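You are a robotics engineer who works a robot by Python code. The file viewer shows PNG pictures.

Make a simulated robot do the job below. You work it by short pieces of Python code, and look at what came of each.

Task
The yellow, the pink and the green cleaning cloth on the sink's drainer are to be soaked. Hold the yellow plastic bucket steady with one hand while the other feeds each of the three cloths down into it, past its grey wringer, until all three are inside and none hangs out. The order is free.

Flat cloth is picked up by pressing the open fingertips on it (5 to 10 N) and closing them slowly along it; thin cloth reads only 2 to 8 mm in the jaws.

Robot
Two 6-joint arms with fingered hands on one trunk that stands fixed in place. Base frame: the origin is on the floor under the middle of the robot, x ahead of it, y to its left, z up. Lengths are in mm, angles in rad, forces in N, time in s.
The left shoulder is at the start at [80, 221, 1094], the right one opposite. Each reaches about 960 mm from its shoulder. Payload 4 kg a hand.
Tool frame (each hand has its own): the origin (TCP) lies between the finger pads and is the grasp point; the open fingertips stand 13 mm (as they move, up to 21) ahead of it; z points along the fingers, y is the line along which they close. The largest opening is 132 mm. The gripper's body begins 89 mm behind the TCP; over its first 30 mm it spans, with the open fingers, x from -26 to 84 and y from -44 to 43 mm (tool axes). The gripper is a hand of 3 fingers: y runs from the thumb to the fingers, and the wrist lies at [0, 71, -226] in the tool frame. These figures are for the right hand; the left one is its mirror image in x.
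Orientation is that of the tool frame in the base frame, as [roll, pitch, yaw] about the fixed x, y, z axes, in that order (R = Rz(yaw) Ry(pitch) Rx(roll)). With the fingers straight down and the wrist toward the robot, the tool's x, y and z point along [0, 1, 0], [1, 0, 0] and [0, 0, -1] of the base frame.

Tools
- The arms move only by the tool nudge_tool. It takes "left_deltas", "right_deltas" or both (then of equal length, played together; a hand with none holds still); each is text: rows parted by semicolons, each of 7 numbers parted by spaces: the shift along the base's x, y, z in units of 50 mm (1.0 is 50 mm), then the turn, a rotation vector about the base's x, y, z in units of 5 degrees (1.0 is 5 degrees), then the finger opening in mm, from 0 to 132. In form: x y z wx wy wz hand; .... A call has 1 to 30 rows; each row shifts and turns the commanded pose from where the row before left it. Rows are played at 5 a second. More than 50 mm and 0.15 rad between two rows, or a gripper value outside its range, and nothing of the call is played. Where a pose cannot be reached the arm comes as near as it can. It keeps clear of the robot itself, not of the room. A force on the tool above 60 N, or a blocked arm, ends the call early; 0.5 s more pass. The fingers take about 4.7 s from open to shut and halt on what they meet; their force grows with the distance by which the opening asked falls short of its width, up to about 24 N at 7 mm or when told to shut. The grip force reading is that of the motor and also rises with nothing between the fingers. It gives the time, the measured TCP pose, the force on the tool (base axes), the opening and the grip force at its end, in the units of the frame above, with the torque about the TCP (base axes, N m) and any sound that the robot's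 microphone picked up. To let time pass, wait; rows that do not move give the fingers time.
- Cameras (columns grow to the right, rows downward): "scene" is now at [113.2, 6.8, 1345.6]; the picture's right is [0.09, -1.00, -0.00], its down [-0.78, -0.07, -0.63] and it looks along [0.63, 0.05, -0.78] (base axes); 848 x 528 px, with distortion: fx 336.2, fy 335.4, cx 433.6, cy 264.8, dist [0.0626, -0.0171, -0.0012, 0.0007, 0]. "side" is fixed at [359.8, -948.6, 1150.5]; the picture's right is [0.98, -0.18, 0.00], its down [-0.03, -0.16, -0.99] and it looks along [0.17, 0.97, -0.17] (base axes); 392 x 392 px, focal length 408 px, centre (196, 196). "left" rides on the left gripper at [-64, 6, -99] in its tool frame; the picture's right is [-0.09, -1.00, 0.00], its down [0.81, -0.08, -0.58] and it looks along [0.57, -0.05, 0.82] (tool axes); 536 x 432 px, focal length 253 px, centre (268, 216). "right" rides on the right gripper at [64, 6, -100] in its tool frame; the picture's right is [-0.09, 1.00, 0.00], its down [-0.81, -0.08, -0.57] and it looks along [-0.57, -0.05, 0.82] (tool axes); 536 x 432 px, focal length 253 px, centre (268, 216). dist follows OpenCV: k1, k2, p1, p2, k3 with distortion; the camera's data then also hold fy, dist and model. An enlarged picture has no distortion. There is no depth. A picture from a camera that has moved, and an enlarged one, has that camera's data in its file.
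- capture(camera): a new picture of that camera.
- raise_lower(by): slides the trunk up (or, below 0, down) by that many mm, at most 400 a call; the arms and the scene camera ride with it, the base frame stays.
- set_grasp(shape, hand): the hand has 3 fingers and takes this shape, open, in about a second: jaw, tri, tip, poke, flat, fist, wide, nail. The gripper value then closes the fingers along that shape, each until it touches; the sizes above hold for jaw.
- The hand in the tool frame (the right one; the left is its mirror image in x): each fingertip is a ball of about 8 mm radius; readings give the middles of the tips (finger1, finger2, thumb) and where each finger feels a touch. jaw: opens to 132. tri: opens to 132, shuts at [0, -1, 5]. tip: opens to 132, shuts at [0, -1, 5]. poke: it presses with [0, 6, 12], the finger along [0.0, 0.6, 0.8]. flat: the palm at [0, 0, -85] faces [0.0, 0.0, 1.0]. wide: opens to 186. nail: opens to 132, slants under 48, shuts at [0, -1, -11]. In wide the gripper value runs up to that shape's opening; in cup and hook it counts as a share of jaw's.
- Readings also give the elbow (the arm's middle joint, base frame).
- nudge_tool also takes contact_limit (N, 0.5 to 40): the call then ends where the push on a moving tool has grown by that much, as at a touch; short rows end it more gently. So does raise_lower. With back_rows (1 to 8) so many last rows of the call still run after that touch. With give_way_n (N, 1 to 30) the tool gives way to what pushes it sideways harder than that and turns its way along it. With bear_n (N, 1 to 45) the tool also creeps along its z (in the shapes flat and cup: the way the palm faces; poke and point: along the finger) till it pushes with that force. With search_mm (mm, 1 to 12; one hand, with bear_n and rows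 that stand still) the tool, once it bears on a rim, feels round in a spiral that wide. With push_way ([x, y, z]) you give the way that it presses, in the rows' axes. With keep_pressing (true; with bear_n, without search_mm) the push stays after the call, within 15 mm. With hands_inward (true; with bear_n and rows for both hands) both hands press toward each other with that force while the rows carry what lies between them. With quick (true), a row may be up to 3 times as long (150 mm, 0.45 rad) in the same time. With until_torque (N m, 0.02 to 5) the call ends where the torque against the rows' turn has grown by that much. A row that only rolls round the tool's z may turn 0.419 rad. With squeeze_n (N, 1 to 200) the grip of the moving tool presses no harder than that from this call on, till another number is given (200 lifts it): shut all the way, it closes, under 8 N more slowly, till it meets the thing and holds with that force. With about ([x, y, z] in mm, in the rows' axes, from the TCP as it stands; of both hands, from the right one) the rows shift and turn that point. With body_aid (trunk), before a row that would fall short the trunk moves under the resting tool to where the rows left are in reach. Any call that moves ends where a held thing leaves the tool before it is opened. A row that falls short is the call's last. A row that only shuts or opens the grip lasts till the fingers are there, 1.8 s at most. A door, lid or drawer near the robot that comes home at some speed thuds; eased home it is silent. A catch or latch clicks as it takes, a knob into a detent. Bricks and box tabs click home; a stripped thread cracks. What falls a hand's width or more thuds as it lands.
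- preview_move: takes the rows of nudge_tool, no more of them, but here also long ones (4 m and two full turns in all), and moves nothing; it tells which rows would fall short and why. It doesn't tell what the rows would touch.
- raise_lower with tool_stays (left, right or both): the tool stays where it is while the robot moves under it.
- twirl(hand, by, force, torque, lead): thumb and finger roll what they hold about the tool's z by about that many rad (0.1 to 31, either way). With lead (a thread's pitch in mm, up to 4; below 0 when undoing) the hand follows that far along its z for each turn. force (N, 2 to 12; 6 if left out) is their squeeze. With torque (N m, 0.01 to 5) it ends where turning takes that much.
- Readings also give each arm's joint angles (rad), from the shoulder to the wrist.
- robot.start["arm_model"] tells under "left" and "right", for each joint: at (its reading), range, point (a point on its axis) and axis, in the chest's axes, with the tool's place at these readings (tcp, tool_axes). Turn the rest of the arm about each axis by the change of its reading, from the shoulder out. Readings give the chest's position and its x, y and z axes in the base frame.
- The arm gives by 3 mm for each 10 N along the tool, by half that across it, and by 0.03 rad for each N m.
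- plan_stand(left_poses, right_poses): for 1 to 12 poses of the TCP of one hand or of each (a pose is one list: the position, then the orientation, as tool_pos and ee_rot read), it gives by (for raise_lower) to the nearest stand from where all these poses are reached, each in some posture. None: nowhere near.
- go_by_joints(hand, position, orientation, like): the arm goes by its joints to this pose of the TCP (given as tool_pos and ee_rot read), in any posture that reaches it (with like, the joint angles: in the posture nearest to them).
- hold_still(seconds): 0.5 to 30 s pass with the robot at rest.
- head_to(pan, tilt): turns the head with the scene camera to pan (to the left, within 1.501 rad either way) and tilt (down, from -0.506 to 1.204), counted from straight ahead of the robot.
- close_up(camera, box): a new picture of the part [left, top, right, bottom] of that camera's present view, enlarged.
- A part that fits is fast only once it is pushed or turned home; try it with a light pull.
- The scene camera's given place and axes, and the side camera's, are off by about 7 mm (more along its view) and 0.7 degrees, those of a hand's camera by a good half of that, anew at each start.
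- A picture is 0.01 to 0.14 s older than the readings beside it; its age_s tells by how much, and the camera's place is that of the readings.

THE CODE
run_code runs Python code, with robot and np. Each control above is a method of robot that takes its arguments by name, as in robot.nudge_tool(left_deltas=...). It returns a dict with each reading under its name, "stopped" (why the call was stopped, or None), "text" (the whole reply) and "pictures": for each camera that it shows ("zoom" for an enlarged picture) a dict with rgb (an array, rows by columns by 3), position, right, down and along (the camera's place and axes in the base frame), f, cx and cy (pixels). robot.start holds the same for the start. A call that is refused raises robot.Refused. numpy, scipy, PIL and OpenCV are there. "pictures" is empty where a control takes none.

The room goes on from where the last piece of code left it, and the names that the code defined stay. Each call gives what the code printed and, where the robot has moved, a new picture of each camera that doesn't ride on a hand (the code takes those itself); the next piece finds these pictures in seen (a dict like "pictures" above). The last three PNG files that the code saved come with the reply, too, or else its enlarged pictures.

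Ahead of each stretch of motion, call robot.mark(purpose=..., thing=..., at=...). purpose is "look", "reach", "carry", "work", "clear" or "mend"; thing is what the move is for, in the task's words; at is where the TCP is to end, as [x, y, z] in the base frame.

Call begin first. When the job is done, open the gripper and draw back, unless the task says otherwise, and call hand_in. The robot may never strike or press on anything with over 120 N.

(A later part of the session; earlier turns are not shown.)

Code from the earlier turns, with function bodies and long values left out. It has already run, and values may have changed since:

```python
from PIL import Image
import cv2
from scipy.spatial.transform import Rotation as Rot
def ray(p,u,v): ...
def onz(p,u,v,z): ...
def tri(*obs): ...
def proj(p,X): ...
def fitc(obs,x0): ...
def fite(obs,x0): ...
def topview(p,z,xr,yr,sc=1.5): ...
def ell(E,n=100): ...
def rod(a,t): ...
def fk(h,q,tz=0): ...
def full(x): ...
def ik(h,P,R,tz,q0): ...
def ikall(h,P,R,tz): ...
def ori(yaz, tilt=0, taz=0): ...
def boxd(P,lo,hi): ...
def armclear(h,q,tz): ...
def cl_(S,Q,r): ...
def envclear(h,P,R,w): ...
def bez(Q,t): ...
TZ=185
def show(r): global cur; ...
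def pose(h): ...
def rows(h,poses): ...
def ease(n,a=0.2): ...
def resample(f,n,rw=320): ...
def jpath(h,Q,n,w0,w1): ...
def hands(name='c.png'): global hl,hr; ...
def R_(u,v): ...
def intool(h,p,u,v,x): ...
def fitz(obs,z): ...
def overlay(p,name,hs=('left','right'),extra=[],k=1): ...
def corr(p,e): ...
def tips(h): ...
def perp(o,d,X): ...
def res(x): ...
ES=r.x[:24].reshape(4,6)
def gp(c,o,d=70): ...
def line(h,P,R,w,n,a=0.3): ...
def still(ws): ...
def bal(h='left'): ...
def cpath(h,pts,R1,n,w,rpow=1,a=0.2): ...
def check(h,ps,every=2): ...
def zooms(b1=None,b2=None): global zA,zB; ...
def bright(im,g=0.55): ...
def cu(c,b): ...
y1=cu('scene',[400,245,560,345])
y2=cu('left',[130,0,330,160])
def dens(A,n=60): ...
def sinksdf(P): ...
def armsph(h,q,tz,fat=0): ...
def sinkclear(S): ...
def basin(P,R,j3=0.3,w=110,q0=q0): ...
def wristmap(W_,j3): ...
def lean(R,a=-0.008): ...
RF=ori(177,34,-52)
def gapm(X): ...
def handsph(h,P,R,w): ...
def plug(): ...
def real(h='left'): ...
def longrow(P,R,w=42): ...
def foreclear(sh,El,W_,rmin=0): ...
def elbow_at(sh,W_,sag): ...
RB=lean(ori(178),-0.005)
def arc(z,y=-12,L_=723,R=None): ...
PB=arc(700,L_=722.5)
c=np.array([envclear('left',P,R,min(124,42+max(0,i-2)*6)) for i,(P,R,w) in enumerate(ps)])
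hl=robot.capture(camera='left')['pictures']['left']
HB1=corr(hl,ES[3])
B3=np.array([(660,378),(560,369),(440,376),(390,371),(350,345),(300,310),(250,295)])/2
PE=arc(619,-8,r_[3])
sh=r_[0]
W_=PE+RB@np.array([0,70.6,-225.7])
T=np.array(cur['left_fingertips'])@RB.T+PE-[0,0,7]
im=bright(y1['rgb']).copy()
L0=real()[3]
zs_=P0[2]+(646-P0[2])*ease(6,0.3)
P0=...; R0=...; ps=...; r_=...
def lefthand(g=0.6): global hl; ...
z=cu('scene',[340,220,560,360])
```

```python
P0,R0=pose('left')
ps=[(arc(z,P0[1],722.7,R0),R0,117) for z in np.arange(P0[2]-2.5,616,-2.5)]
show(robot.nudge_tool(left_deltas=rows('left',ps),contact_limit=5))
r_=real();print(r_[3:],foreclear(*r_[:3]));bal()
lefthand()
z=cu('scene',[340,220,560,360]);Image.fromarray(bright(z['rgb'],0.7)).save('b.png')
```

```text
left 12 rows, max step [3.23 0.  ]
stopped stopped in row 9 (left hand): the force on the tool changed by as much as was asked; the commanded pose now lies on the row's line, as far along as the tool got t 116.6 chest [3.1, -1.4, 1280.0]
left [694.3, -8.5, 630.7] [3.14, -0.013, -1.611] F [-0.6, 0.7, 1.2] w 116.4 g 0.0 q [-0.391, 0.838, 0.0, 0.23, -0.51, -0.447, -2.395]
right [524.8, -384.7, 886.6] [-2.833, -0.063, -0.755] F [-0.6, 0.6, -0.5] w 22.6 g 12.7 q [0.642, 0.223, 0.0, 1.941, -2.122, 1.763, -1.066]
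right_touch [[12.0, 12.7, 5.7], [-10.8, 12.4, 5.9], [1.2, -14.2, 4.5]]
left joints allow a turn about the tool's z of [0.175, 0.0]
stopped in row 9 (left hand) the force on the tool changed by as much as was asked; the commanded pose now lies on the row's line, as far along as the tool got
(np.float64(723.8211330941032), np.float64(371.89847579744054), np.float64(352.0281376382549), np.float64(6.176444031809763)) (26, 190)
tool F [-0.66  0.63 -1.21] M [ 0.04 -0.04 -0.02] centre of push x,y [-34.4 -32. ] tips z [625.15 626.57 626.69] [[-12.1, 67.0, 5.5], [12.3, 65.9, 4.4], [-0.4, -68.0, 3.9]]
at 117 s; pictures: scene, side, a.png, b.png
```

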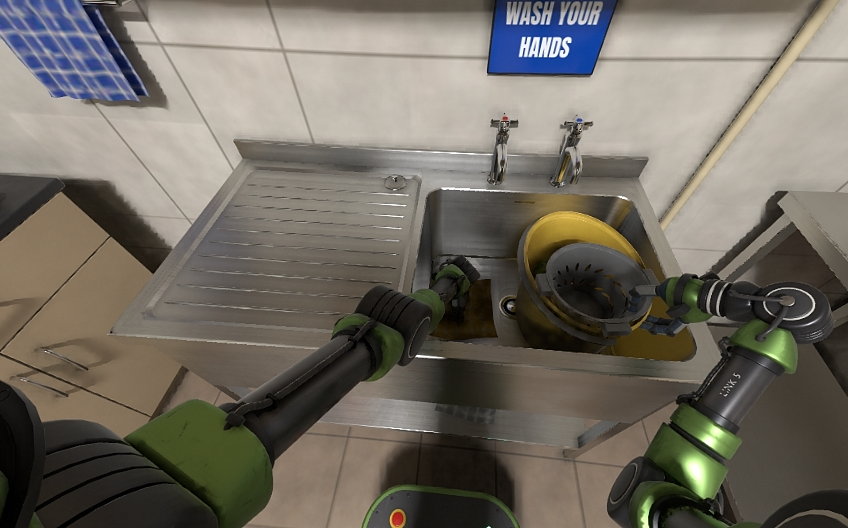

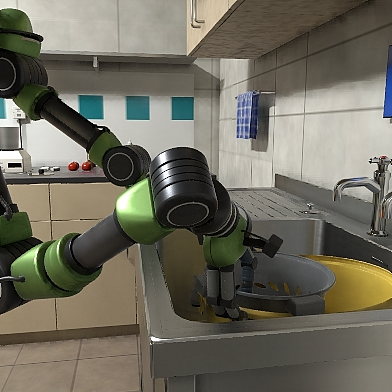

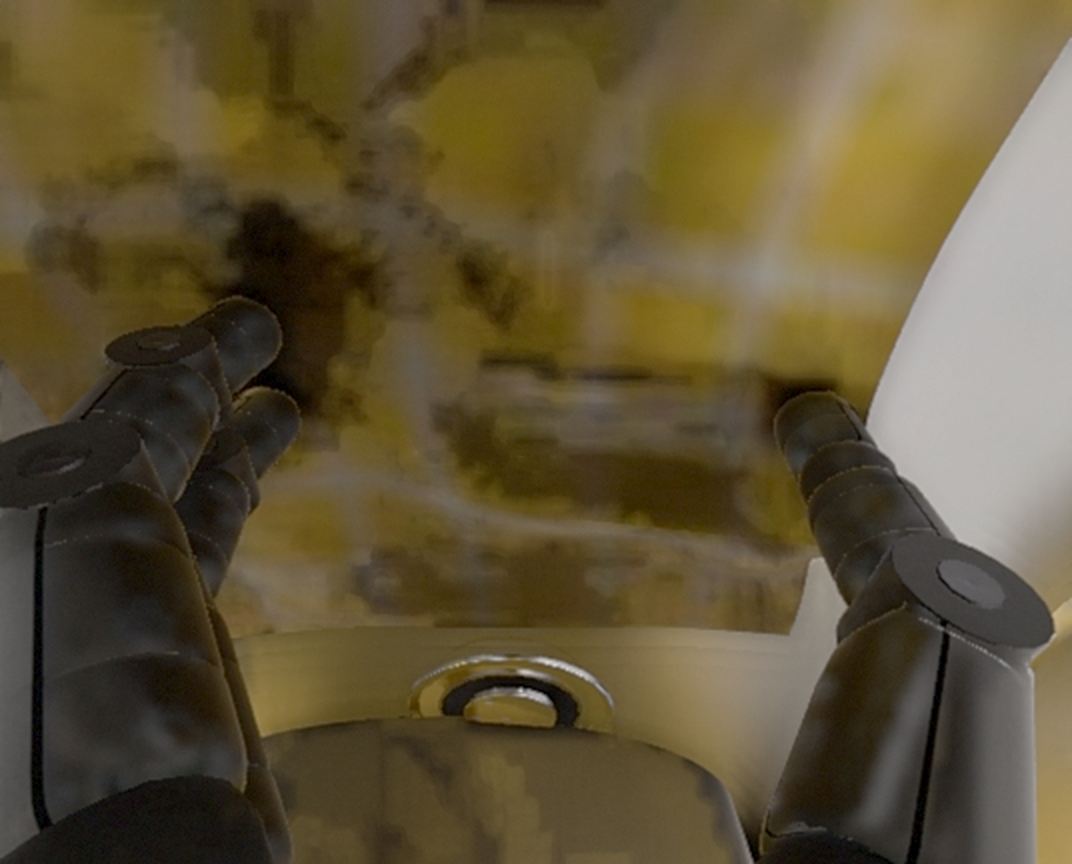

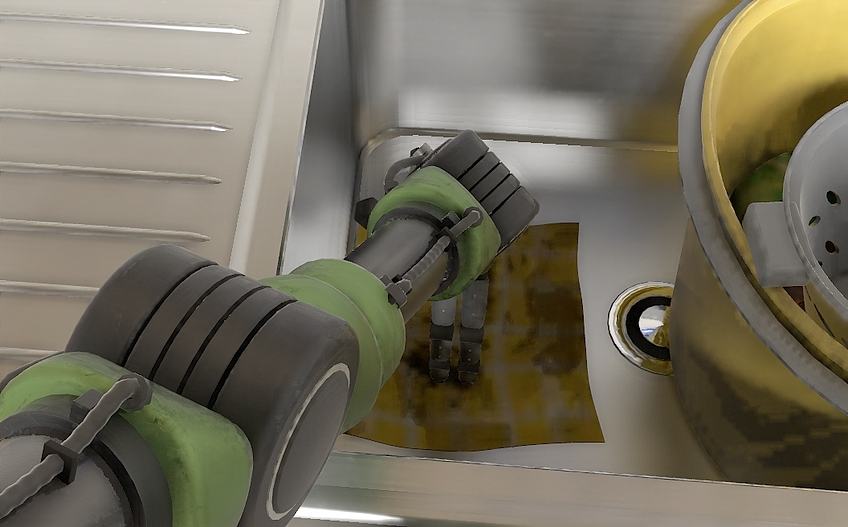

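```python
robot.mark(purpose='mend',thing='pinch up the yellow cleaning cloth from the basin',at=cur['left_tool_pos'])
show(robot.nudge_tool(left_deltas=still([117]+list(np.linspace(112,62,11))),bear_n=8))
r_=real();print(r_[3:],foreclear(*r_[:3]));bal()
lefthand()
z=cu('scene',[340,220,560,360]);Image.fromarray(bright(z['rgb'],0.7)).save('b.png')
```

```text
stopped None t 117.0 chest [3.0, -1.4, 1280.1]
left [694.5, -8.5, 630.8] [-3.14, -0.011, -1.613] F [-0.3, 0.9, 2.5] w 117.8 g 0.0 q [-0.391, 0.833, 0.0, 0.241, -0.508, -0.45, -2.396]
right [524.8, -384.7, 886.6] [-2.833, -0.063, -0.755] F [0.2, 0.5, 0.2] w 22.6 g 12.1 q [0.642, 0.222, 0.0, 1.941, -2.122, 1.763, -1.066]
left hand out of reach, approached as far as the arm can row 1 (row 1: the arm is stretched; short by 0.0 mm and 0.0 rad)
right_touch [[12.4, 12.9, 6.5], [-10.2, 11.9, 5.6], [1.4, -14.0, 4.1]]
left joints allow a turn about the tool's z of [0.175, 0.0]
(np.float64(723.7219559737464), np.float64(374.68666672450763), np.float64(349.2501306801933), np.float64(8.81239012291432)) (25, 204)
tool F [-0.86  0.33 -2.51] M [0.11 0.01 0.  ] centre of push x,y [  2.1 -43.9] tips z [625.06 626.43 625.7 ] [[-12.1, 67.0, 5.5], [12.3, 65.9, 4.4], [-0.7, -67.4, 5.2]]
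at 117 s; pictures: scene, side, a.png, b.png
```

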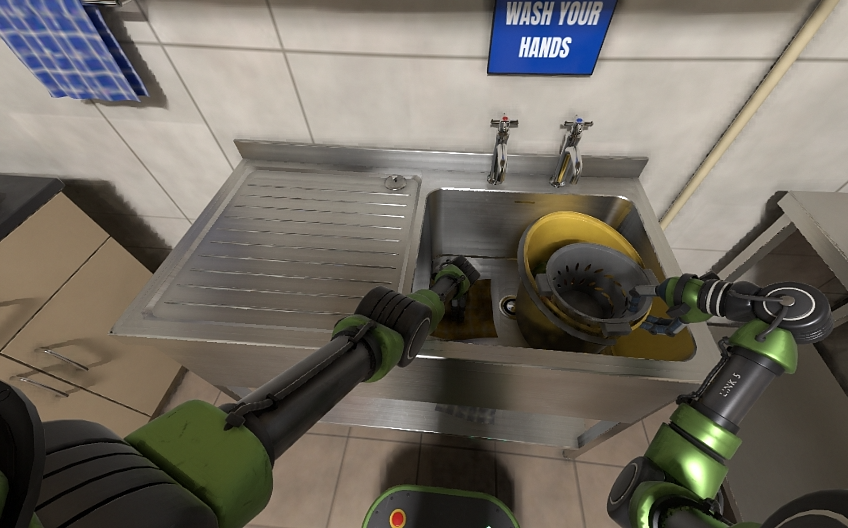

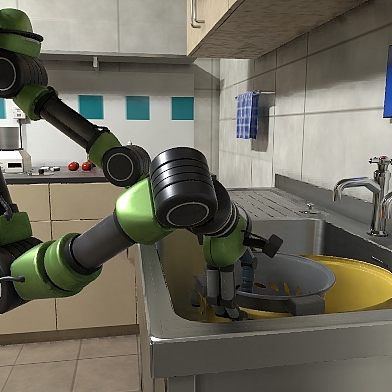

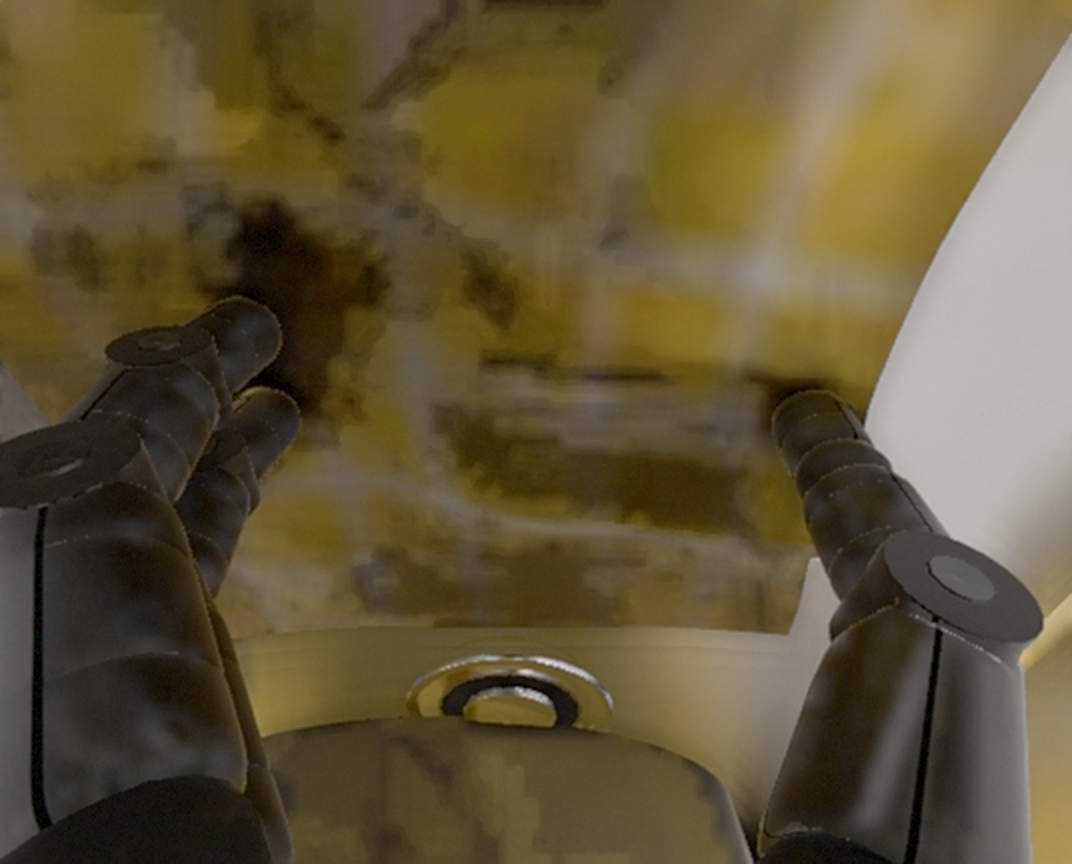

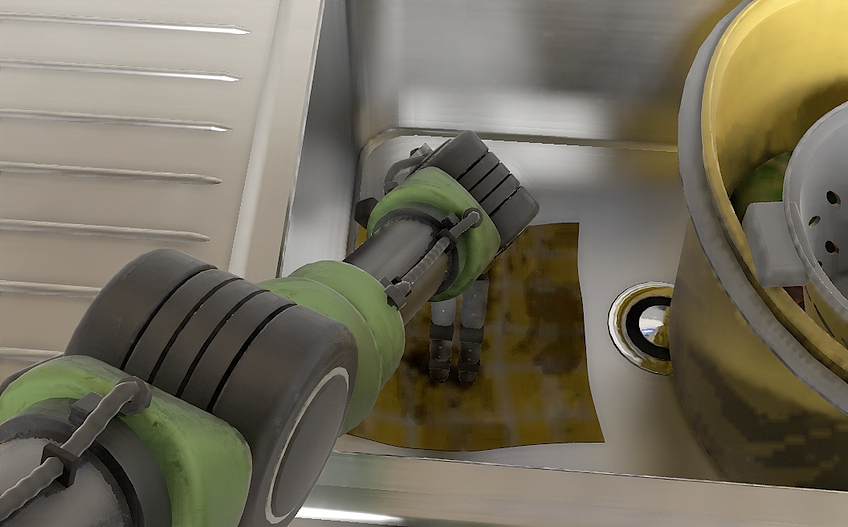

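```python
P0,R0=pose('left');rv=np.degrees(R0[:,0]*0.002)/5
row='%.4f 0 %.4f %.4f %.4f %.4f 117'%(-1.5/50,-1.6/50,*rv)
show(robot.nudge_tool(left_deltas='; '.join([row]*2)))
r_=real();print(r_[3:],foreclear(*r_[:3]));bal()
```

```text
stopped None t 117.9 chest [3.3, -2.7, 1279.8]
left [690.8, -8.9, 630.9] [3.137, -0.015, -1.611] F [2.0, -1.0, 7.9] w 114.5 g 0.0 q [-0.391, 0.812, 0.0, 0.279, -0.487, -0.469, -2.417]
right [524.8, -384.7, 886.5] [-2.833, -0.063, -0.755] F [0.9, 1.4, 0.8] w 22.6 g 11.8 q [0.642, 0.222, 0.0, 1.939, -2.124, 1.761, -1.068]
right_touch [[11.6, 12.9, 5.3], [-11.1, 11.6, 6.2], [1.2, -13.7, 3.2]]
left joints allow a turn about the tool's z of [0.0, 0.0]
(np.float64(720.8307387827401), np.float64(376.21025181368105), np.float64(345.39057075870994), np.float64(16.649043291546977)) (20, 204)
tool F [ 1.04 -2.   -7.89] M [-0.32 -0.04 -0.05] centre of push x,y [-4.7 40.7] tips z [625.53 626.99 627.29] [[-12.1, 67.0, 5.5], [12.3, 65.9, 4.4], [-0.1, -66.4, 3.3]]
at 118 s; pictures: scene, side
```

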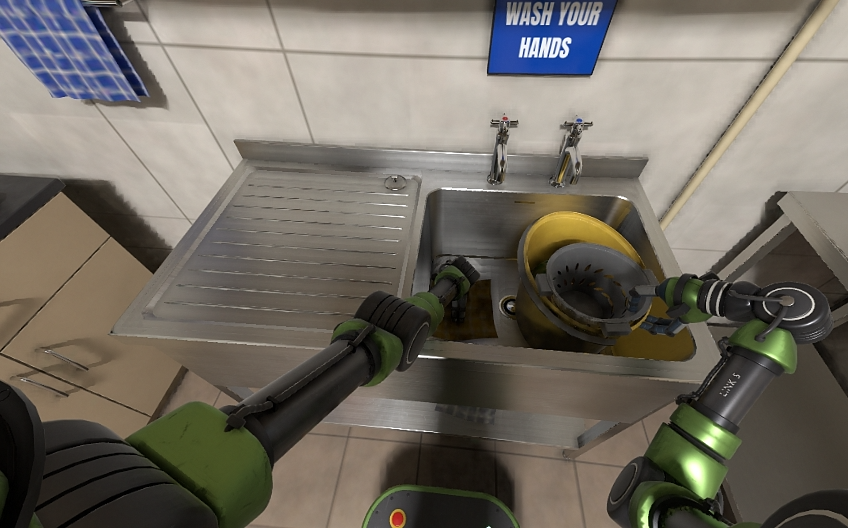

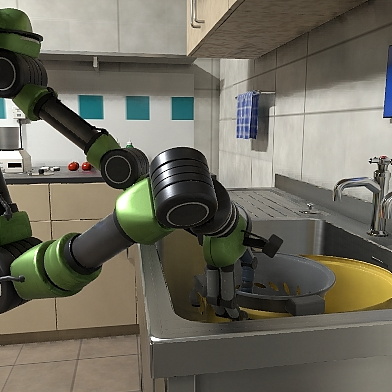

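```python
rv=np.degrees(R0[:,0]*-0.007)/5
show(robot.nudge_tool(left_deltas='0 0 0 %.4f %.4f %.4f 117; '%tuple(rv)+still(np.linspace(111,66,10))))
r_=real();print(r_[3:],foreclear(*r_[:3]));bal()
lefthand()
z=cu('scene',[340,220,560,360]);Image.fromarray(bright(z['rgb'],0.7)).save('b.png')
```

```text
stopped None t 123.0 chest [2.8, -2.8, 1279.7]
left [690.5, -7.9, 630.2] [3.131, -0.005, -1.611] F [-2.3, 0.1, 7.6] w 51.5 g 12.8 q [-0.393, 0.834, 0.0, 0.234, -0.508, -0.461, -2.398]
right [524.7, -384.7, 886.6] [-2.833, -0.063, -0.755] F [1.0, 0.4, 0.2] w 22.5 g 11.8 q [0.641, 0.223, 0.0, 1.937, -2.124, 1.761, -1.068]
left_mean force [-0.2, -0.09, 9.86]
right_mean force [0.85, 0.47, 0.13]
right_touch [[11.7, 12.8, 5.5], [-10.8, 11.5, 5.9], [0.6, -14.0, 4.0]]
left joints allow a turn about the tool's z of [0.0, 0.0]
(np.float64(722.4236642303231), np.float64(377.29486290037215), np.float64(345.15039415408955), np.float64(2.7900283198891485)) (28, 204)
tool F [ 0.03  2.38 -7.58] M [-0.27  0.   -0.01] centre of push x,y [ 0.1 35.7] tips z [626.92 626.13 627.69] [[-11.7, 35.3, 3.6], [11.1, 34.9, 4.5], [0.5, -29.5, 2.2]]
at 123 s; pictures: scene, side, a.png, b.png
```

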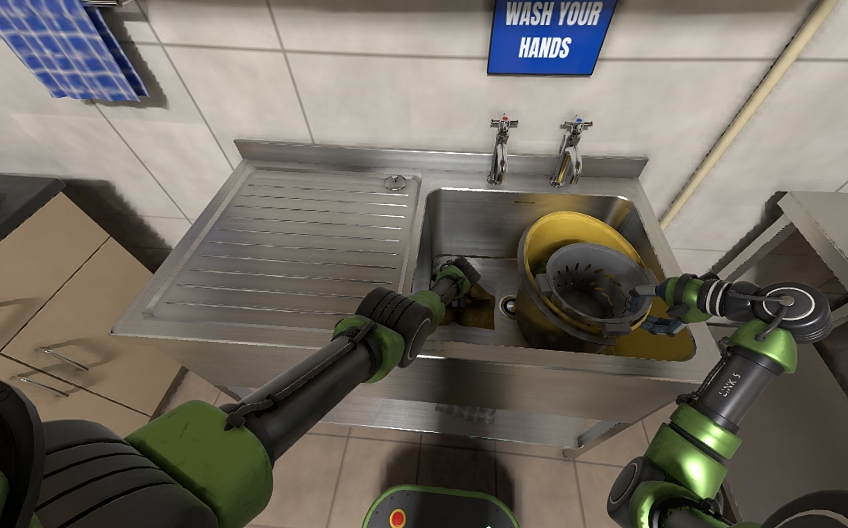

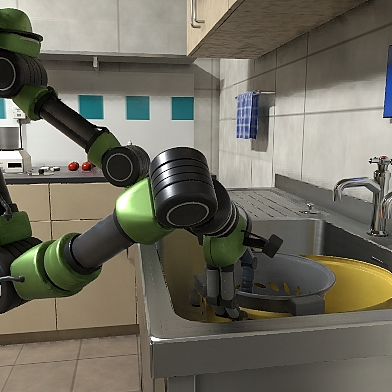

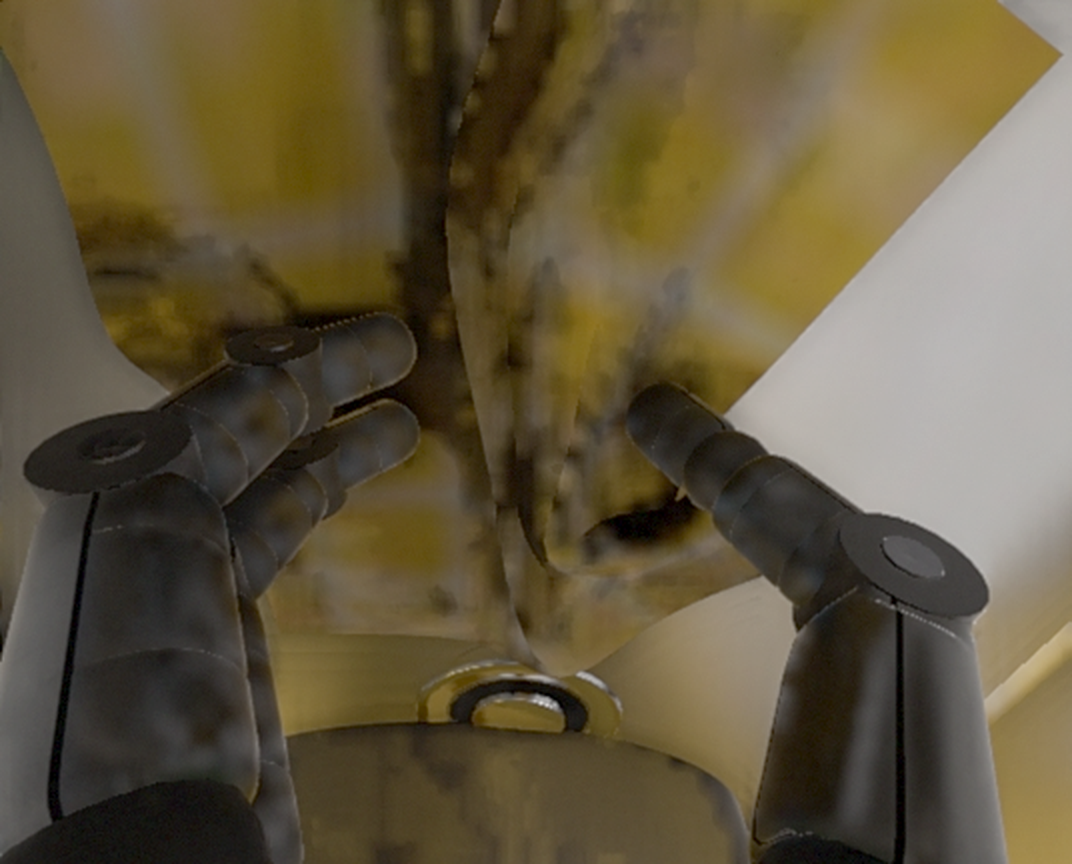

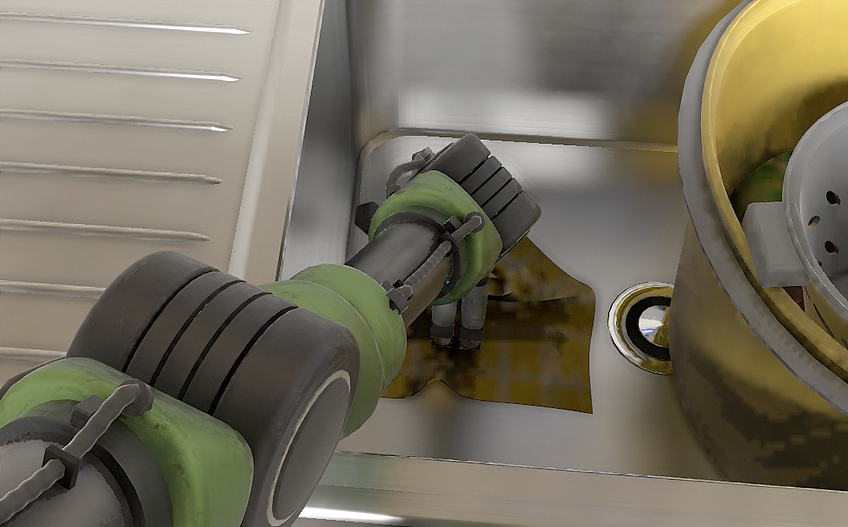

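```python
rv=np.degrees(R0[:,0]*-0.005)/5
show(robot.nudge_tool(left_deltas='-0.02 0 0 %.4f %.4f %.4f 46; '%tuple(rv)+still(list(np.linspace(41,0,9))+[0])))
r_=real();print(r_[3:],foreclear(*r_[:3]));bal()
lefthand()
z=cu('scene',[340,220,560,360]);Image.fromarray(bright(z['rgb'],0.7)).save('b.png')
```

```text
stopped None t 127.3 chest [3.3, -2.8, 1279.7]
left [688.9, -9.6, 628.9] [3.13, -0.007, -1.611] F [-0.6, 0.1, 6.1] w 14.8 g 24.1 q [-0.394, 0.834, 0.0, 0.229, -0.511, -0.456, -2.391]
right [524.7, -384.7, 886.6] [-2.833, -0.063, -0.755] F [0.6, 0.3, -0.2] w 22.6 g 12.1 q [0.642, 0.222, 0.0, 1.939, -2.124, 1.761, -1.068]
left_mean force [-0.49, 0.15, 7.15]
right_mean force [0.46, 0.46, 0.03]
right_touch [[12.6, 12.6, 5.9], [-10.8, 11.7, 5.2], [1.5, -13.7, 4.1]]
left joints allow a turn about the tool's z of [0.175, 0.0]
(np.float64(722.1334701386553), np.float64(376.09767602312155), np.float64(346.18282700559087), np.float64(7.280314298192244)) (25, 204)
tool F [-0.03  0.67 -6.09] M [-0.06 -0.03 -0.  ] centre of push x,y [-4.5 10. ] tips z [627.12 626.89 627.79] [[-11.9, 8.9, 1.8], [12.0, 9.4, 2.2], [0.1, -9.7, 1.0]]
at 127 s; pictures: scene, side, a.png, b.png
```

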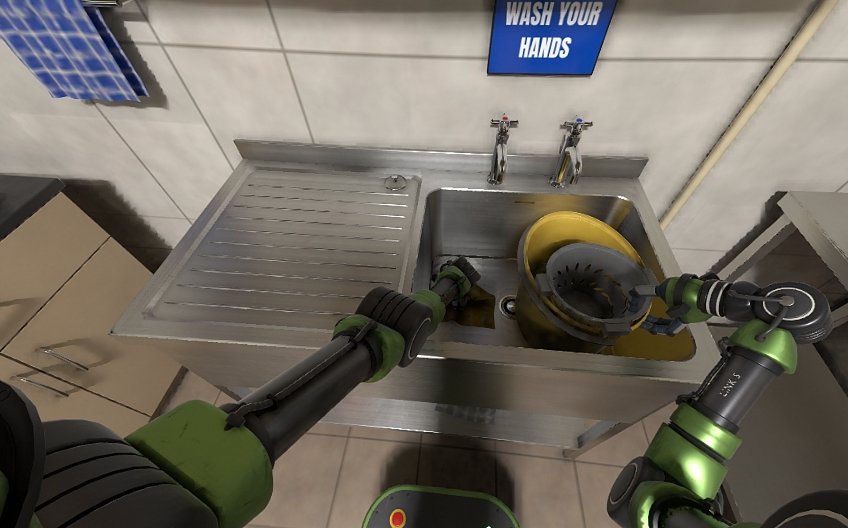

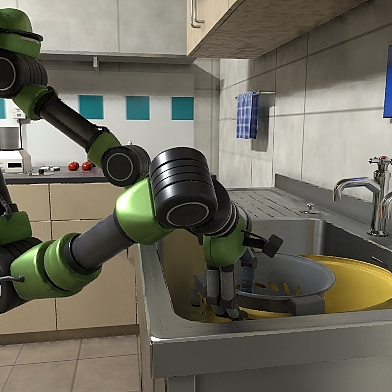

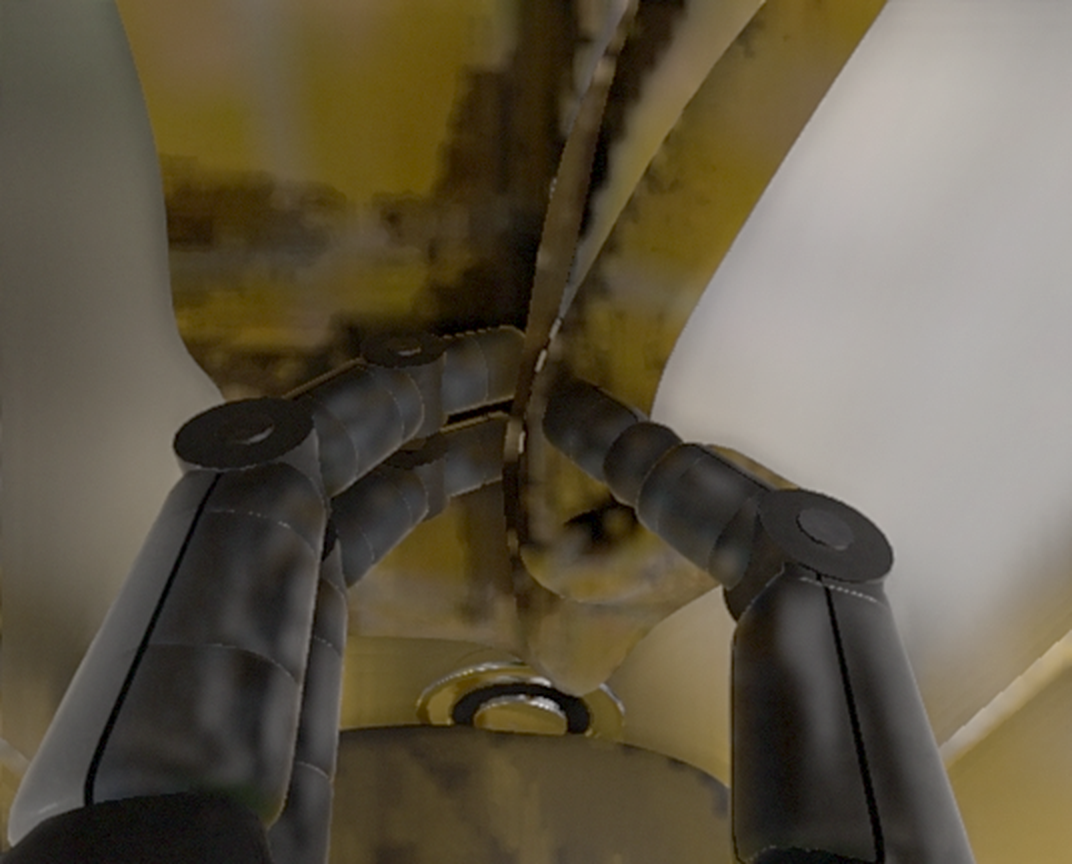

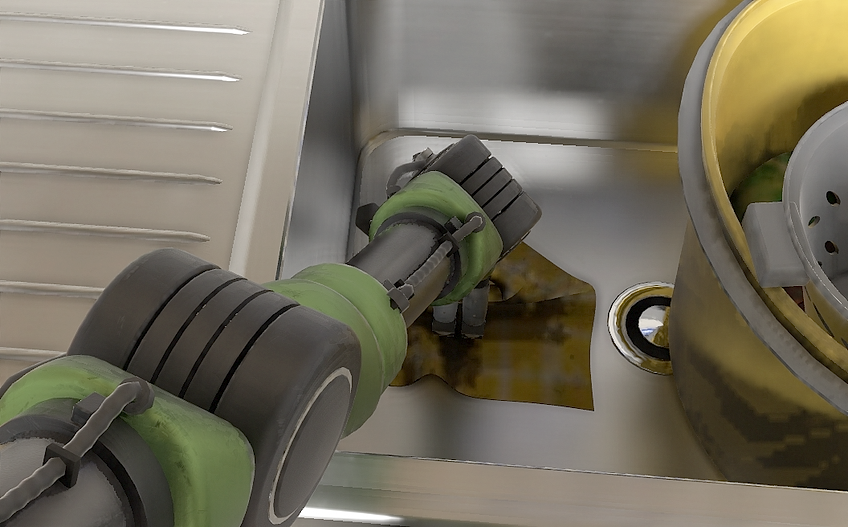

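```python
from scipy.interpolate import CubicSpline
P0,R0=pose('left')
K=np.array([P0,arc(660,-9,720),arc(710,-8,712),(752,-8,800),(738,-12,920),(718,-50,1040),(722,-160,1105),(765,-295,1105)],float);print(K)
sK=np.r_[0,np.cumsum(np.linalg.norm(np.diff(K,axis=0),axis=1))];cs=CubicSpline(sK/sK[-1],K,bc_type='natural')
rv=Rot.from_matrix(RF@R0.T).as_rotvec()
def f(t):
    a=np.clip((t-0.35)/0.65,0,1);a=a*a*(3-2*a);return cs(t),Rot.from_rotvec(rv*a).as_matrix()@R0
ps=[(*f(t),0) for t in resample(f,27)]
q=np.array(cur['left_joint angles']);q[3]=0.3;sh=real()[0]
for i,(P,R,w) in enumerate(ps):
    q,e=ik('left',P-[2,-2,-1],R,TZ,q);H=handsph('left',P,R,12);A=armsph('left',q,TZ);pts=fk('left',q,TZ)[2]
    print(i,P.round(),q,round(e,1),'arm',round(sinkclear(A)),foreclear(pts[1],pts[3],pts[5]),'hand',round(sinkclear(H)),envclear('left',P,R,12))
```

```text
[[ 688.9    -9.6   628.9 ]
 [ 709.98   -9.    660.  ]
 [ 732.68   -8.    710.  ]
 [ 752.     -8.    800.  ]
 [ 738.    -12.    920.  ]
 [ 718.    -50.   1040.  ]
 [ 722.   -160.   1105.  ]
 [ 765.   -295.   1105.  ]]
0 [692. -10. 634.] [-0.39  0.8   0.    0.31 -0.46 -0.5  -2.45] 0.0 arm 21 (21, 204) hand 21 [139. 196. 222.]
1 [699.  -9. 643.] [-0.39  0.81  0.    0.33 -0.43 -0.53 -2.48] 0.0 arm 26 (27, 211) hand 21 [134. 193. 211.]
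2 [709.  -9. 658.] [-0.38  0.82  0.    0.37 -0.4  -0.56 -2.53] 0.0 arm 34 (33, 190) hand 22 [128. 189. 194.]
3 [720.  -9. 679.] [-0.37  0.81  0.    0.44 -0.35 -0.62 -2.58] 0.0 arm 41 (39, 190) hand 22 [122. 185. 173.]
4 [731.  -8. 706.] [-0.37  0.81  0.    0.53 -0.31 -0.71 -2.64] 0.0 arm 49 (48, 190) hand 22 [118. 183. 148.]
5 [741.  -8. 736.] [-0.36  0.81  0.    0.62 -0.28 -0.79 -2.69] 0.0 arm 59 (59, 197) hand 23 [112. 183. 123.]
6 [748.  -8. 766.] [-0.36  0.81  0.    0.71 -0.25 -0.88 -2.72] 0.0 arm 69 (69, 238) hand 24 [111. 181. 103.]
7 [752.  -8. 797.] [-0.36  0.81  0.    0.8  -0.23 -0.96 -2.75] 0.0 arm 79 (79, 238) hand 25 [116. 182.  82.]
8 [752.  -8. 828.] [-0.36  0.81  0.    0.9  -0.22 -1.05 -2.78] 0.0 arm 89 (88, 260) hand 37 [125. 186.  69.]
9 [749.  -9. 860.] [-0.36  0.81  0.    0.99 -0.21 -1.14 -2.8 ] 0.0 arm 97 (97, 260) hand 60 [128. 187.  65.]
10 [744. -10. 890.] [-0.36  0.8   0.    1.09 -0.2  -1.23 -2.81] 0.0 arm 97 (104, 285) hand 86 [127. 186.  69.]
11 [738. -12. 921.] [-0.36  0.8   0.    1.18 -0.19 -1.3  -2.82] 0.0 arm 97 (110, 285) hand 95 [128. 186.  78.]
12 [732. -16. 952.] [-0.37  0.8   0.    1.27 -0.18 -1.36 -2.82] 0.0 arm 97 (116, 310) hand 108 [135. 186.  78.]
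13 [727. -22. 982.] [-0.37  0.8   0.    1.35 -0.17 -1.41 -2.82] 0.0 arm 98 (122, 310) hand 128 [144. 187.  84.]
14 [ 722.  -33. 1011.] [-0.38  0.81  0.    1.42 -0.15 -1.44 -2.8 ] 0.0 arm 101 (129, 310) hand 153 [156. 189.  89.]
15 [ 718.  -48. 1038.] [-0.4   0.83  0.    1.46 -0.15 -1.46 -2.77] 0.0 arm 104 (137, 310) hand 183 [167. 191.  96.]
16 [ 716.  -70. 1061.] [-0.42  0.84  0.    1.49 -0.15 -1.45 -2.73] 0.0 arm 109 (144, 310) hand 213 [176. 192. 101.]
17 [ 716.  -95. 1079.] [-0.46  0.86  0.    1.49 -0.15 -1.43 -2.69] 0.0 arm 115 (151, 310) hand 236 [185. 192. 108.]
18 [ 717. -123. 1093.] [-0.49  0.88  0.    1.47 -0.17 -1.38 -2.64] 0.0 arm 121 (158, 310) hand 246 [191. 192. 119.]
19 [ 721. -152. 1103.] [-0.52  0.9   0.    1.44 -0.19 -1.32 -2.59] 0.0 arm 128 (164, 310) hand 252 [195. 192. 132.]
20 [ 727. -182. 1109.] [-0.56  0.93  0.    1.38 -0.21 -1.25 -2.54] 0.0 arm 136 (170, 310) hand 254 [199. 189. 142.]
21 [ 735. -212. 1111.] [-0.59  0.96  0.    1.29 -0.24 -1.17 -2.48] 0.0 arm 147 (177, 310) hand 251 [204. 186. 125.]
22 [ 744. -240. 1110.] [-0.61  1.    0.    1.19 -0.28 -1.08 -2.43] 0.0 arm 160 (187, 310) hand 245 [208. 183. 110.]
23 [ 752. -262. 1109.] [-0.63  1.04  0.    1.08 -0.31 -1.01 -2.38] 0.0 arm 174 (198, 310) hand 240 [211. 181. 101.]
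24 [ 759. -278. 1107.] [-0.65  1.08  0.    0.99 -0.33 -0.96 -2.35] 0.0 arm 188 (209, 310) hand 235 [212. 179.  96.]
25 [ 763. -289. 1106.] [-0.65  1.12  0.    0.92 -0.35 -0.92 -2.32] 0.0 arm 199 (218, 285) hand 232 [212. 178.  94.]
26 [ 765. -295. 1105.] [-0.66  1.14  0.    0.87 -0.36 -0.9  -2.3 ] 0.0 arm 206 (223, 285) hand 230 [211. 178.  94.]
at 127 s; pictures: none, as the robot has not moved
```

```python
K[-1]=(763,-285,1100)
sK=np.r_[0,np.cumsum(np.linalg.norm(np.diff(K,axis=0),axis=1))];cs=CubicSpline(sK/sK[-1],K,bc_type='natural')
ps=[(*f(t),0) for t in resample(f,27)]
robot.mark(purpose='carry',thing='yellow cleaning cloth',at=K[-1].tolist())
show(robot.nudge_tool(left_deltas=rows('left',ps)))
zA=cu('scene',[510,110,710,250]);zB=cu('side',[272,140,392,290])
HL=corr(robot.capture(camera='left')['pictures']['left'],ES[3])
Image.fromarray(bright(zA['rgb'],0.8)).save('a.png');Image.fromarray(bright(zB['rgb'],0.8)).resize((784,784),Image.LANCZOS).save('b.png');Image.fromarray(bright(HL['rgb'],0.7)).resize((1072,864),Image.LANCZOS).save('c.png')
```

```text
left 27 rows, max step [30.88  0.06]
stopped None t 133.2 chest [5.0, -2.4, 1279.2]
left [761.7, -282.6, 1098.3] [-2.73, -0.438, -1.711] F [-0.3, -0.3, -0.4] w 11.7 g 24.4 q [-0.648, 1.086, 0.0, 0.96, -0.344, -0.93, -2.327]
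right [524.8, -384.8, 886.5] [-2.833, -0.063, -0.755] F [-1.1, 0.6, 1.0] w 22.6 g 12.5 q [0.641, 0.222, 0.0, 1.943, -2.124, 1.763, -1.065]
right_touch [[11.7, 12.7, 5.6], [-11.2, 11.8, 5.8], [0.5, -14.8, 4.2]]
left joints allow a turn about the tool's z of [0.349, -0.873]
at 133 s; pictures: scene, side, a.png, b.png, c.png
```

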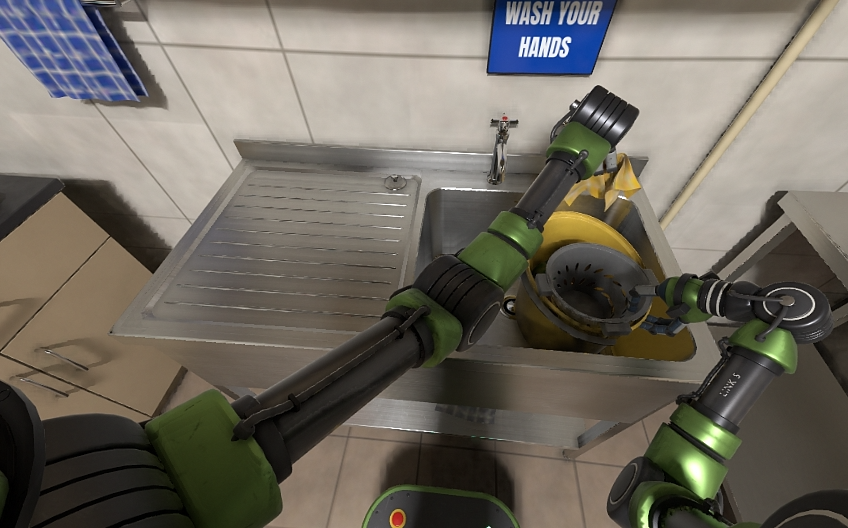

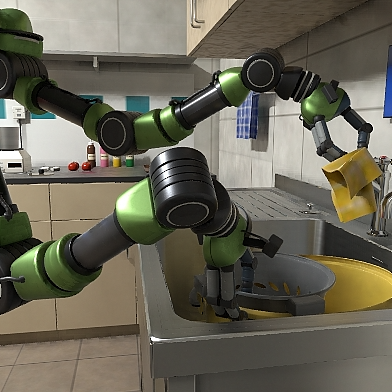

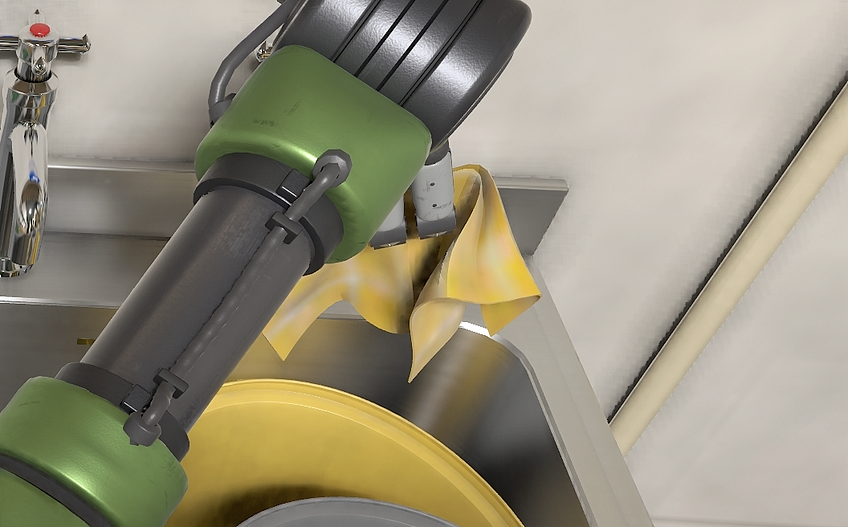

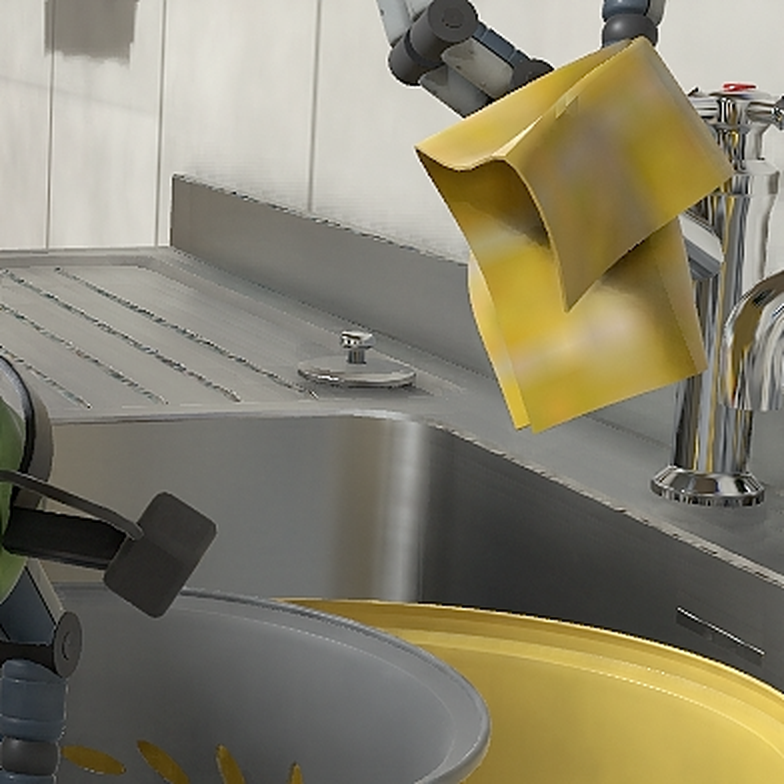

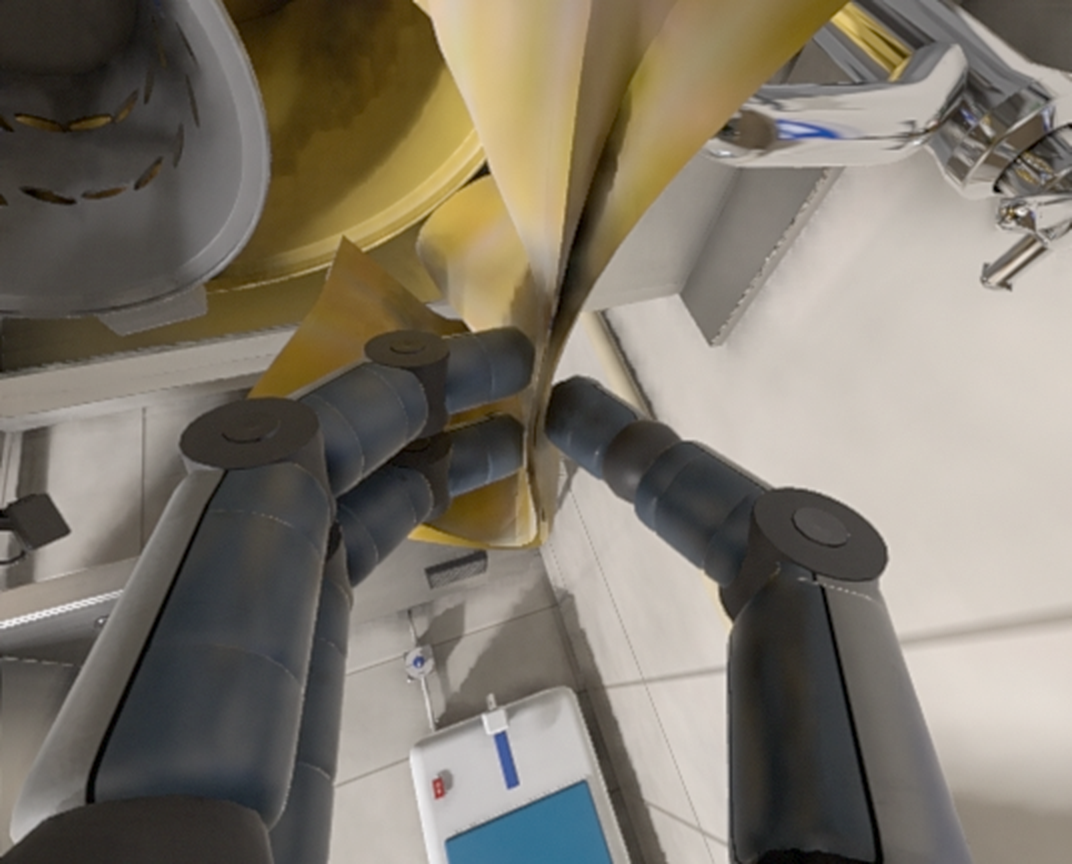

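```python
P,R=pose('left');GP={}
for n,ob in [('near right',[(zA,409,383),(HL,345/2,236/2)]),('near right s',[(zA,409,383),(zB,533/2,433/2)]),('near right s2',[(zA,409,383),(zB,470/2,265/2)]),('right tip',[(zA,541,295),(zB,500/2,155/2)]),('right low',[(zA,491,336),(zB,567/2,311/2)]),('near bulge',[(zA,420,305),(zB,416/2,149/2)]),('left low a',[(zA,284,361),(zB,533/2,433/2)]),('left low b',[(zA,284,361),(zB,517/2,428/2)]),('mid low',[(zA,400,333),(zB,533/2,433/2)])]:
    X,e=tri(*ob);GP[n]=X;print(n,X,e,gapm(X))
for uv in [(706,372),(735,175),(533,433)]:
  o,d=ray(zB,uv[0]/2,uv[1]/2)
  for y in (-340,-310,-280,-250,-220,-190):
    X=o+d*(y-o[1])/d[1];print(uv,X.round(),'from tcp',np.linalg.norm(X-P).round(),proj(zA,X)[0].round(),(proj(HL,X)[0]*2).round(),gapm(X))
```

```text
near right [ 728.  -317.5  989.7] [0.2, 0.2] in rim 87, off wringer 22
near right s [ 727.1 -316.9  990.2] [0.1, 0.1] in rim 88, off wringer 21
near right s2 [ 700.1 -300.5 1033.2] [14.5, 14.5] in rim 116, off wringer -6
right tip [ 694.7 -343.2 1085.4] [0.2, 0.2] in rim 78, off wringer -5
right low [ 719.7 -344.4 1035.9] [0.1, 0.1] in rim 68, off wringer 19
near bulge [ 695.  -284.3 1078.7] [3.1, 3.1] in rim 118, off wringer -9
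left low a [ 763.3 -253.5  972.8] [1.3, 1.3] in rim 58, off wringer 65
left low b [ 758.8 -251.8  975.3] [0.2, 0.2] in rim 60, off wringer 61
mid low [ 742.  -307.4  998.3] [14.0, 14.0] in rim 85, off wringer 35
(706, 372) [ 772. -340. 1014.] from tcp 103.0 [446. 306.] [479. 306.] in rim 41, off wringer 69
(706, 372) [ 793. -310. 1007.] from tcp 100.0 [385. 291.] [529. 227.] in rim 40, off wringer 86
(706, 372) [ 813. -280. 1000.] from tcp 111.0 [327. 277.] [589. 132.] in rim 24, off wringer 109
(706, 372) [ 834. -250.  993.] from tcp 132.0 [272. 263.] [664.  14.] in rim -4, off wringer 134
(706, 372) [ 855. -220.  986.] from tcp 158.0 [219. 250.] [ 759. -136.] in rim -35, off wringer 162
(706, 372) [ 875. -190.  979.] from tcp 189.0 [169. 238.] [ 884. -333.] in rim -69, off wringer 192
(735, 175) [ 777. -340. 1077.] from tcp 63.0 [489. 214.] [541. 436.] in rim 37, off wringer 74
(735, 175) [ 798. -310. 1073.] from tcp 52.0 [425. 196.] [610. 367.] in rim 36, off wringer 91
(735, 175) [ 819. -280. 1070.] from tcp 64.0 [364. 179.] [697. 279.] in rim 19, off wringer 114
(735, 175) [ 840. -250. 1066.] from tcp 90.0 [305. 162.] [812. 164.] in rim -9, off wringer 139
(735, 175) [ 860. -220. 1062.] from tcp 122.0 [250. 146.] [970.   6.] in rim -40, off wringer 168
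(735, 175) [ 881. -190. 1059.] from tcp 156.0 [196. 131.] [1200. -224.] in rim -74, off wringer 197
(533, 433) [ 713. -340.  996.] from tcp 127.0 [457. 394.] [321. 298.] in rim 74, off wringer 12
(533, 433) [ 731. -310.  988.] from tcp 117.0 [395. 380.] [349. 214.] in rim 91, off wringer 25
(533, 433) [ 749. -280.  981.] from tcp 118.0 [335. 368.] [382. 112.] in rim 86, off wringer 44
(533, 433) [ 766. -250.  973.] from tcp 130.0 [278. 355.] [425. -17.] in rim 53, off wringer 69
(533, 433) [ 784. -220.  965.] from tcp 149.0 [224. 344.] [ 480. -185.] in rim 19, off wringer 96
(533, 433) [ 802. -190.  957.] from tcp 173.0 [172. 333.] [ 554. -410.] in rim -15, off wringer 126
at 133 s; pictures: none, as the robot has not moved
```

```python
for uv in [(845,0),(710,148),(415,0)]:
  o,d=ray(HL,uv[0]/2,uv[1]/2)
  for t in (120,140,160,180):
    X=o+d*t;print(uv,X.round(),(R.T@(X-P)).round(),'from tcp',np.linalg.norm(X-P).round(),proj(zA,X)[0].round(),(proj(zB,X)[0]*2).round())
```

```text
(845, 0) [ 815. -214. 1073.] [-79. -43.   9.] from tcp 90.0 [255. 173.] [618. 148.]
(845, 0) [ 829. -220. 1060.] [-81. -51.  27.] from tcp 100.0 [255. 179.] [658. 183.]
(845, 0) [ 843. -225. 1047.] [-84. -59.  45.] from tcp 112.0 [255. 184.] [698. 218.]
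(845, 0) [ 857. -230. 1034.] [-86. -68.  63.] from tcp 127.0 [254. 188.] [739. 254.]
(710, 148) [ 801. -238. 1073.] [-56. -29.  15.] from tcp 65.0 [299. 189.] [620. 155.]
(710, 148) [ 813. -248. 1059.] [-54. -35.  34.] from tcp 73.0 [305. 197.] [662. 194.]
(710, 148) [ 824. -257. 1046.] [-53. -41.  53.] from tcp 85.0 [311. 204.] [705. 232.]
(710, 148) [ 836. -266. 1033.] [-51. -47.  72.] from tcp 100.0 [316. 211.] [748. 271.]
(415, 0) [ 750. -226. 1041.] [-73.  29.  18.] from tcp 81.0 [276. 284.] [470. 238.]
(415, 0) [ 754. -233. 1023.] [-75.  33.  38.] from tcp 90.0 [279. 305.] [486. 290.]
(415, 0) [ 757. -241. 1005.] [-76.  36.  58.] from tcp 102.0 [281. 325.] [502. 343.]
(415, 0) [ 761. -248.  987.] [-78.  40.  77.] from tcp 117.0 [284. 345.] [518. 395.]
at 133 s; pictures: none, as the robot has not moved
```

```python
CP=np.array([(728,-317,990),(695,-343,1085),(720,-344,1036),(695,-286,1079),(759,-252,975),(772,-340,1014),(780,-336,1076),(832,-213,1056)],float);CT=(CP-P)@R
RI=ell([657,-295.5,0,183,134,.09],300)[:,:2]
def marg(X):
    d=X[:2]-[657,-295.5];c,s_=np.cos(.09),np.sin(.09);ins=np.hypot((c*d[0]+s_*d[1])/183,(-s_*d[0]+c*d[1])/134)<1
    dr=np.linalg.norm(RI-X[:2],axis=1).min();return min(dr if ins else -dr,np.linalg.norm(X[:2]-[596,-306.6])-110.6)
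sh=real()[0]
for yaz in (177,190,200,210):
    out=[]
    for tilt in (32,38,44):
        for taz in (-30,-42,-54):
            Rn=ori(yaz,tilt,taz)
            for x in range(750,786,5):
                for y in range(-320,-270,5):
                    Pn=np.array([x,y,920.])
                    if np.linalg.norm(Pn+Rn@np.array([0,70.6,-225.7])-sh)>717: continue
                    out.append((round(min(marg(X) for X in CT@Rn.T+Pn),1),tilt,taz,x,y))
    out.sort(reverse=True);b=out[0];print(yaz,out[:4],envclear('left',[b[3],b[4],920],ori(yaz,b[1],b[2]),12),envclear('left',[b[3],b[4],895],ori(yaz,b[1],b[2]),12))
```

```text
177 [(np.float64(-3.9), 44, -30, 760, -320), (np.float64(-4.9), 44, -54, 765, -320), (np.float64(-5.9), 44, -42, 760, -320), (np.float64(-6.2), 44, -30, 760, -315)] [56.  3. 61.] [ 44. -10.  67.]
190 [(np.float64(-1.0), 44, -42, 765, -310), (np.float64(-1.5), 44, -54, 770, -310), (np.float64(-2.0), 44, -54, 770, -305), (np.float64(-2.3), 44, -30, 760, -310)] [56.  8. 45.] [ 42. -11.  55.]
200 [(np.float64(1.9), 44, -54, 770, -300), (np.float64(1.5), 44, -42, 765, -305), (np.float64(1.2), 44, -54, 775, -295), (np.float64(1.1), 44, -54, 770, -295)] [50. 18. 38.] [29. -1. 52.]
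210 [(np.float64(6.4), 44, -54, 775, -285), (np.float64(5.1), 44, -54, 770, -290), (np.float64(4.7), 44, -42, 770, -290), (np.float64(4.4), 44, -54, 770, -285)] [46. 25. 44.] [24.  8. 59.]
at 133 s; pictures: none, as the robot has not moved
```

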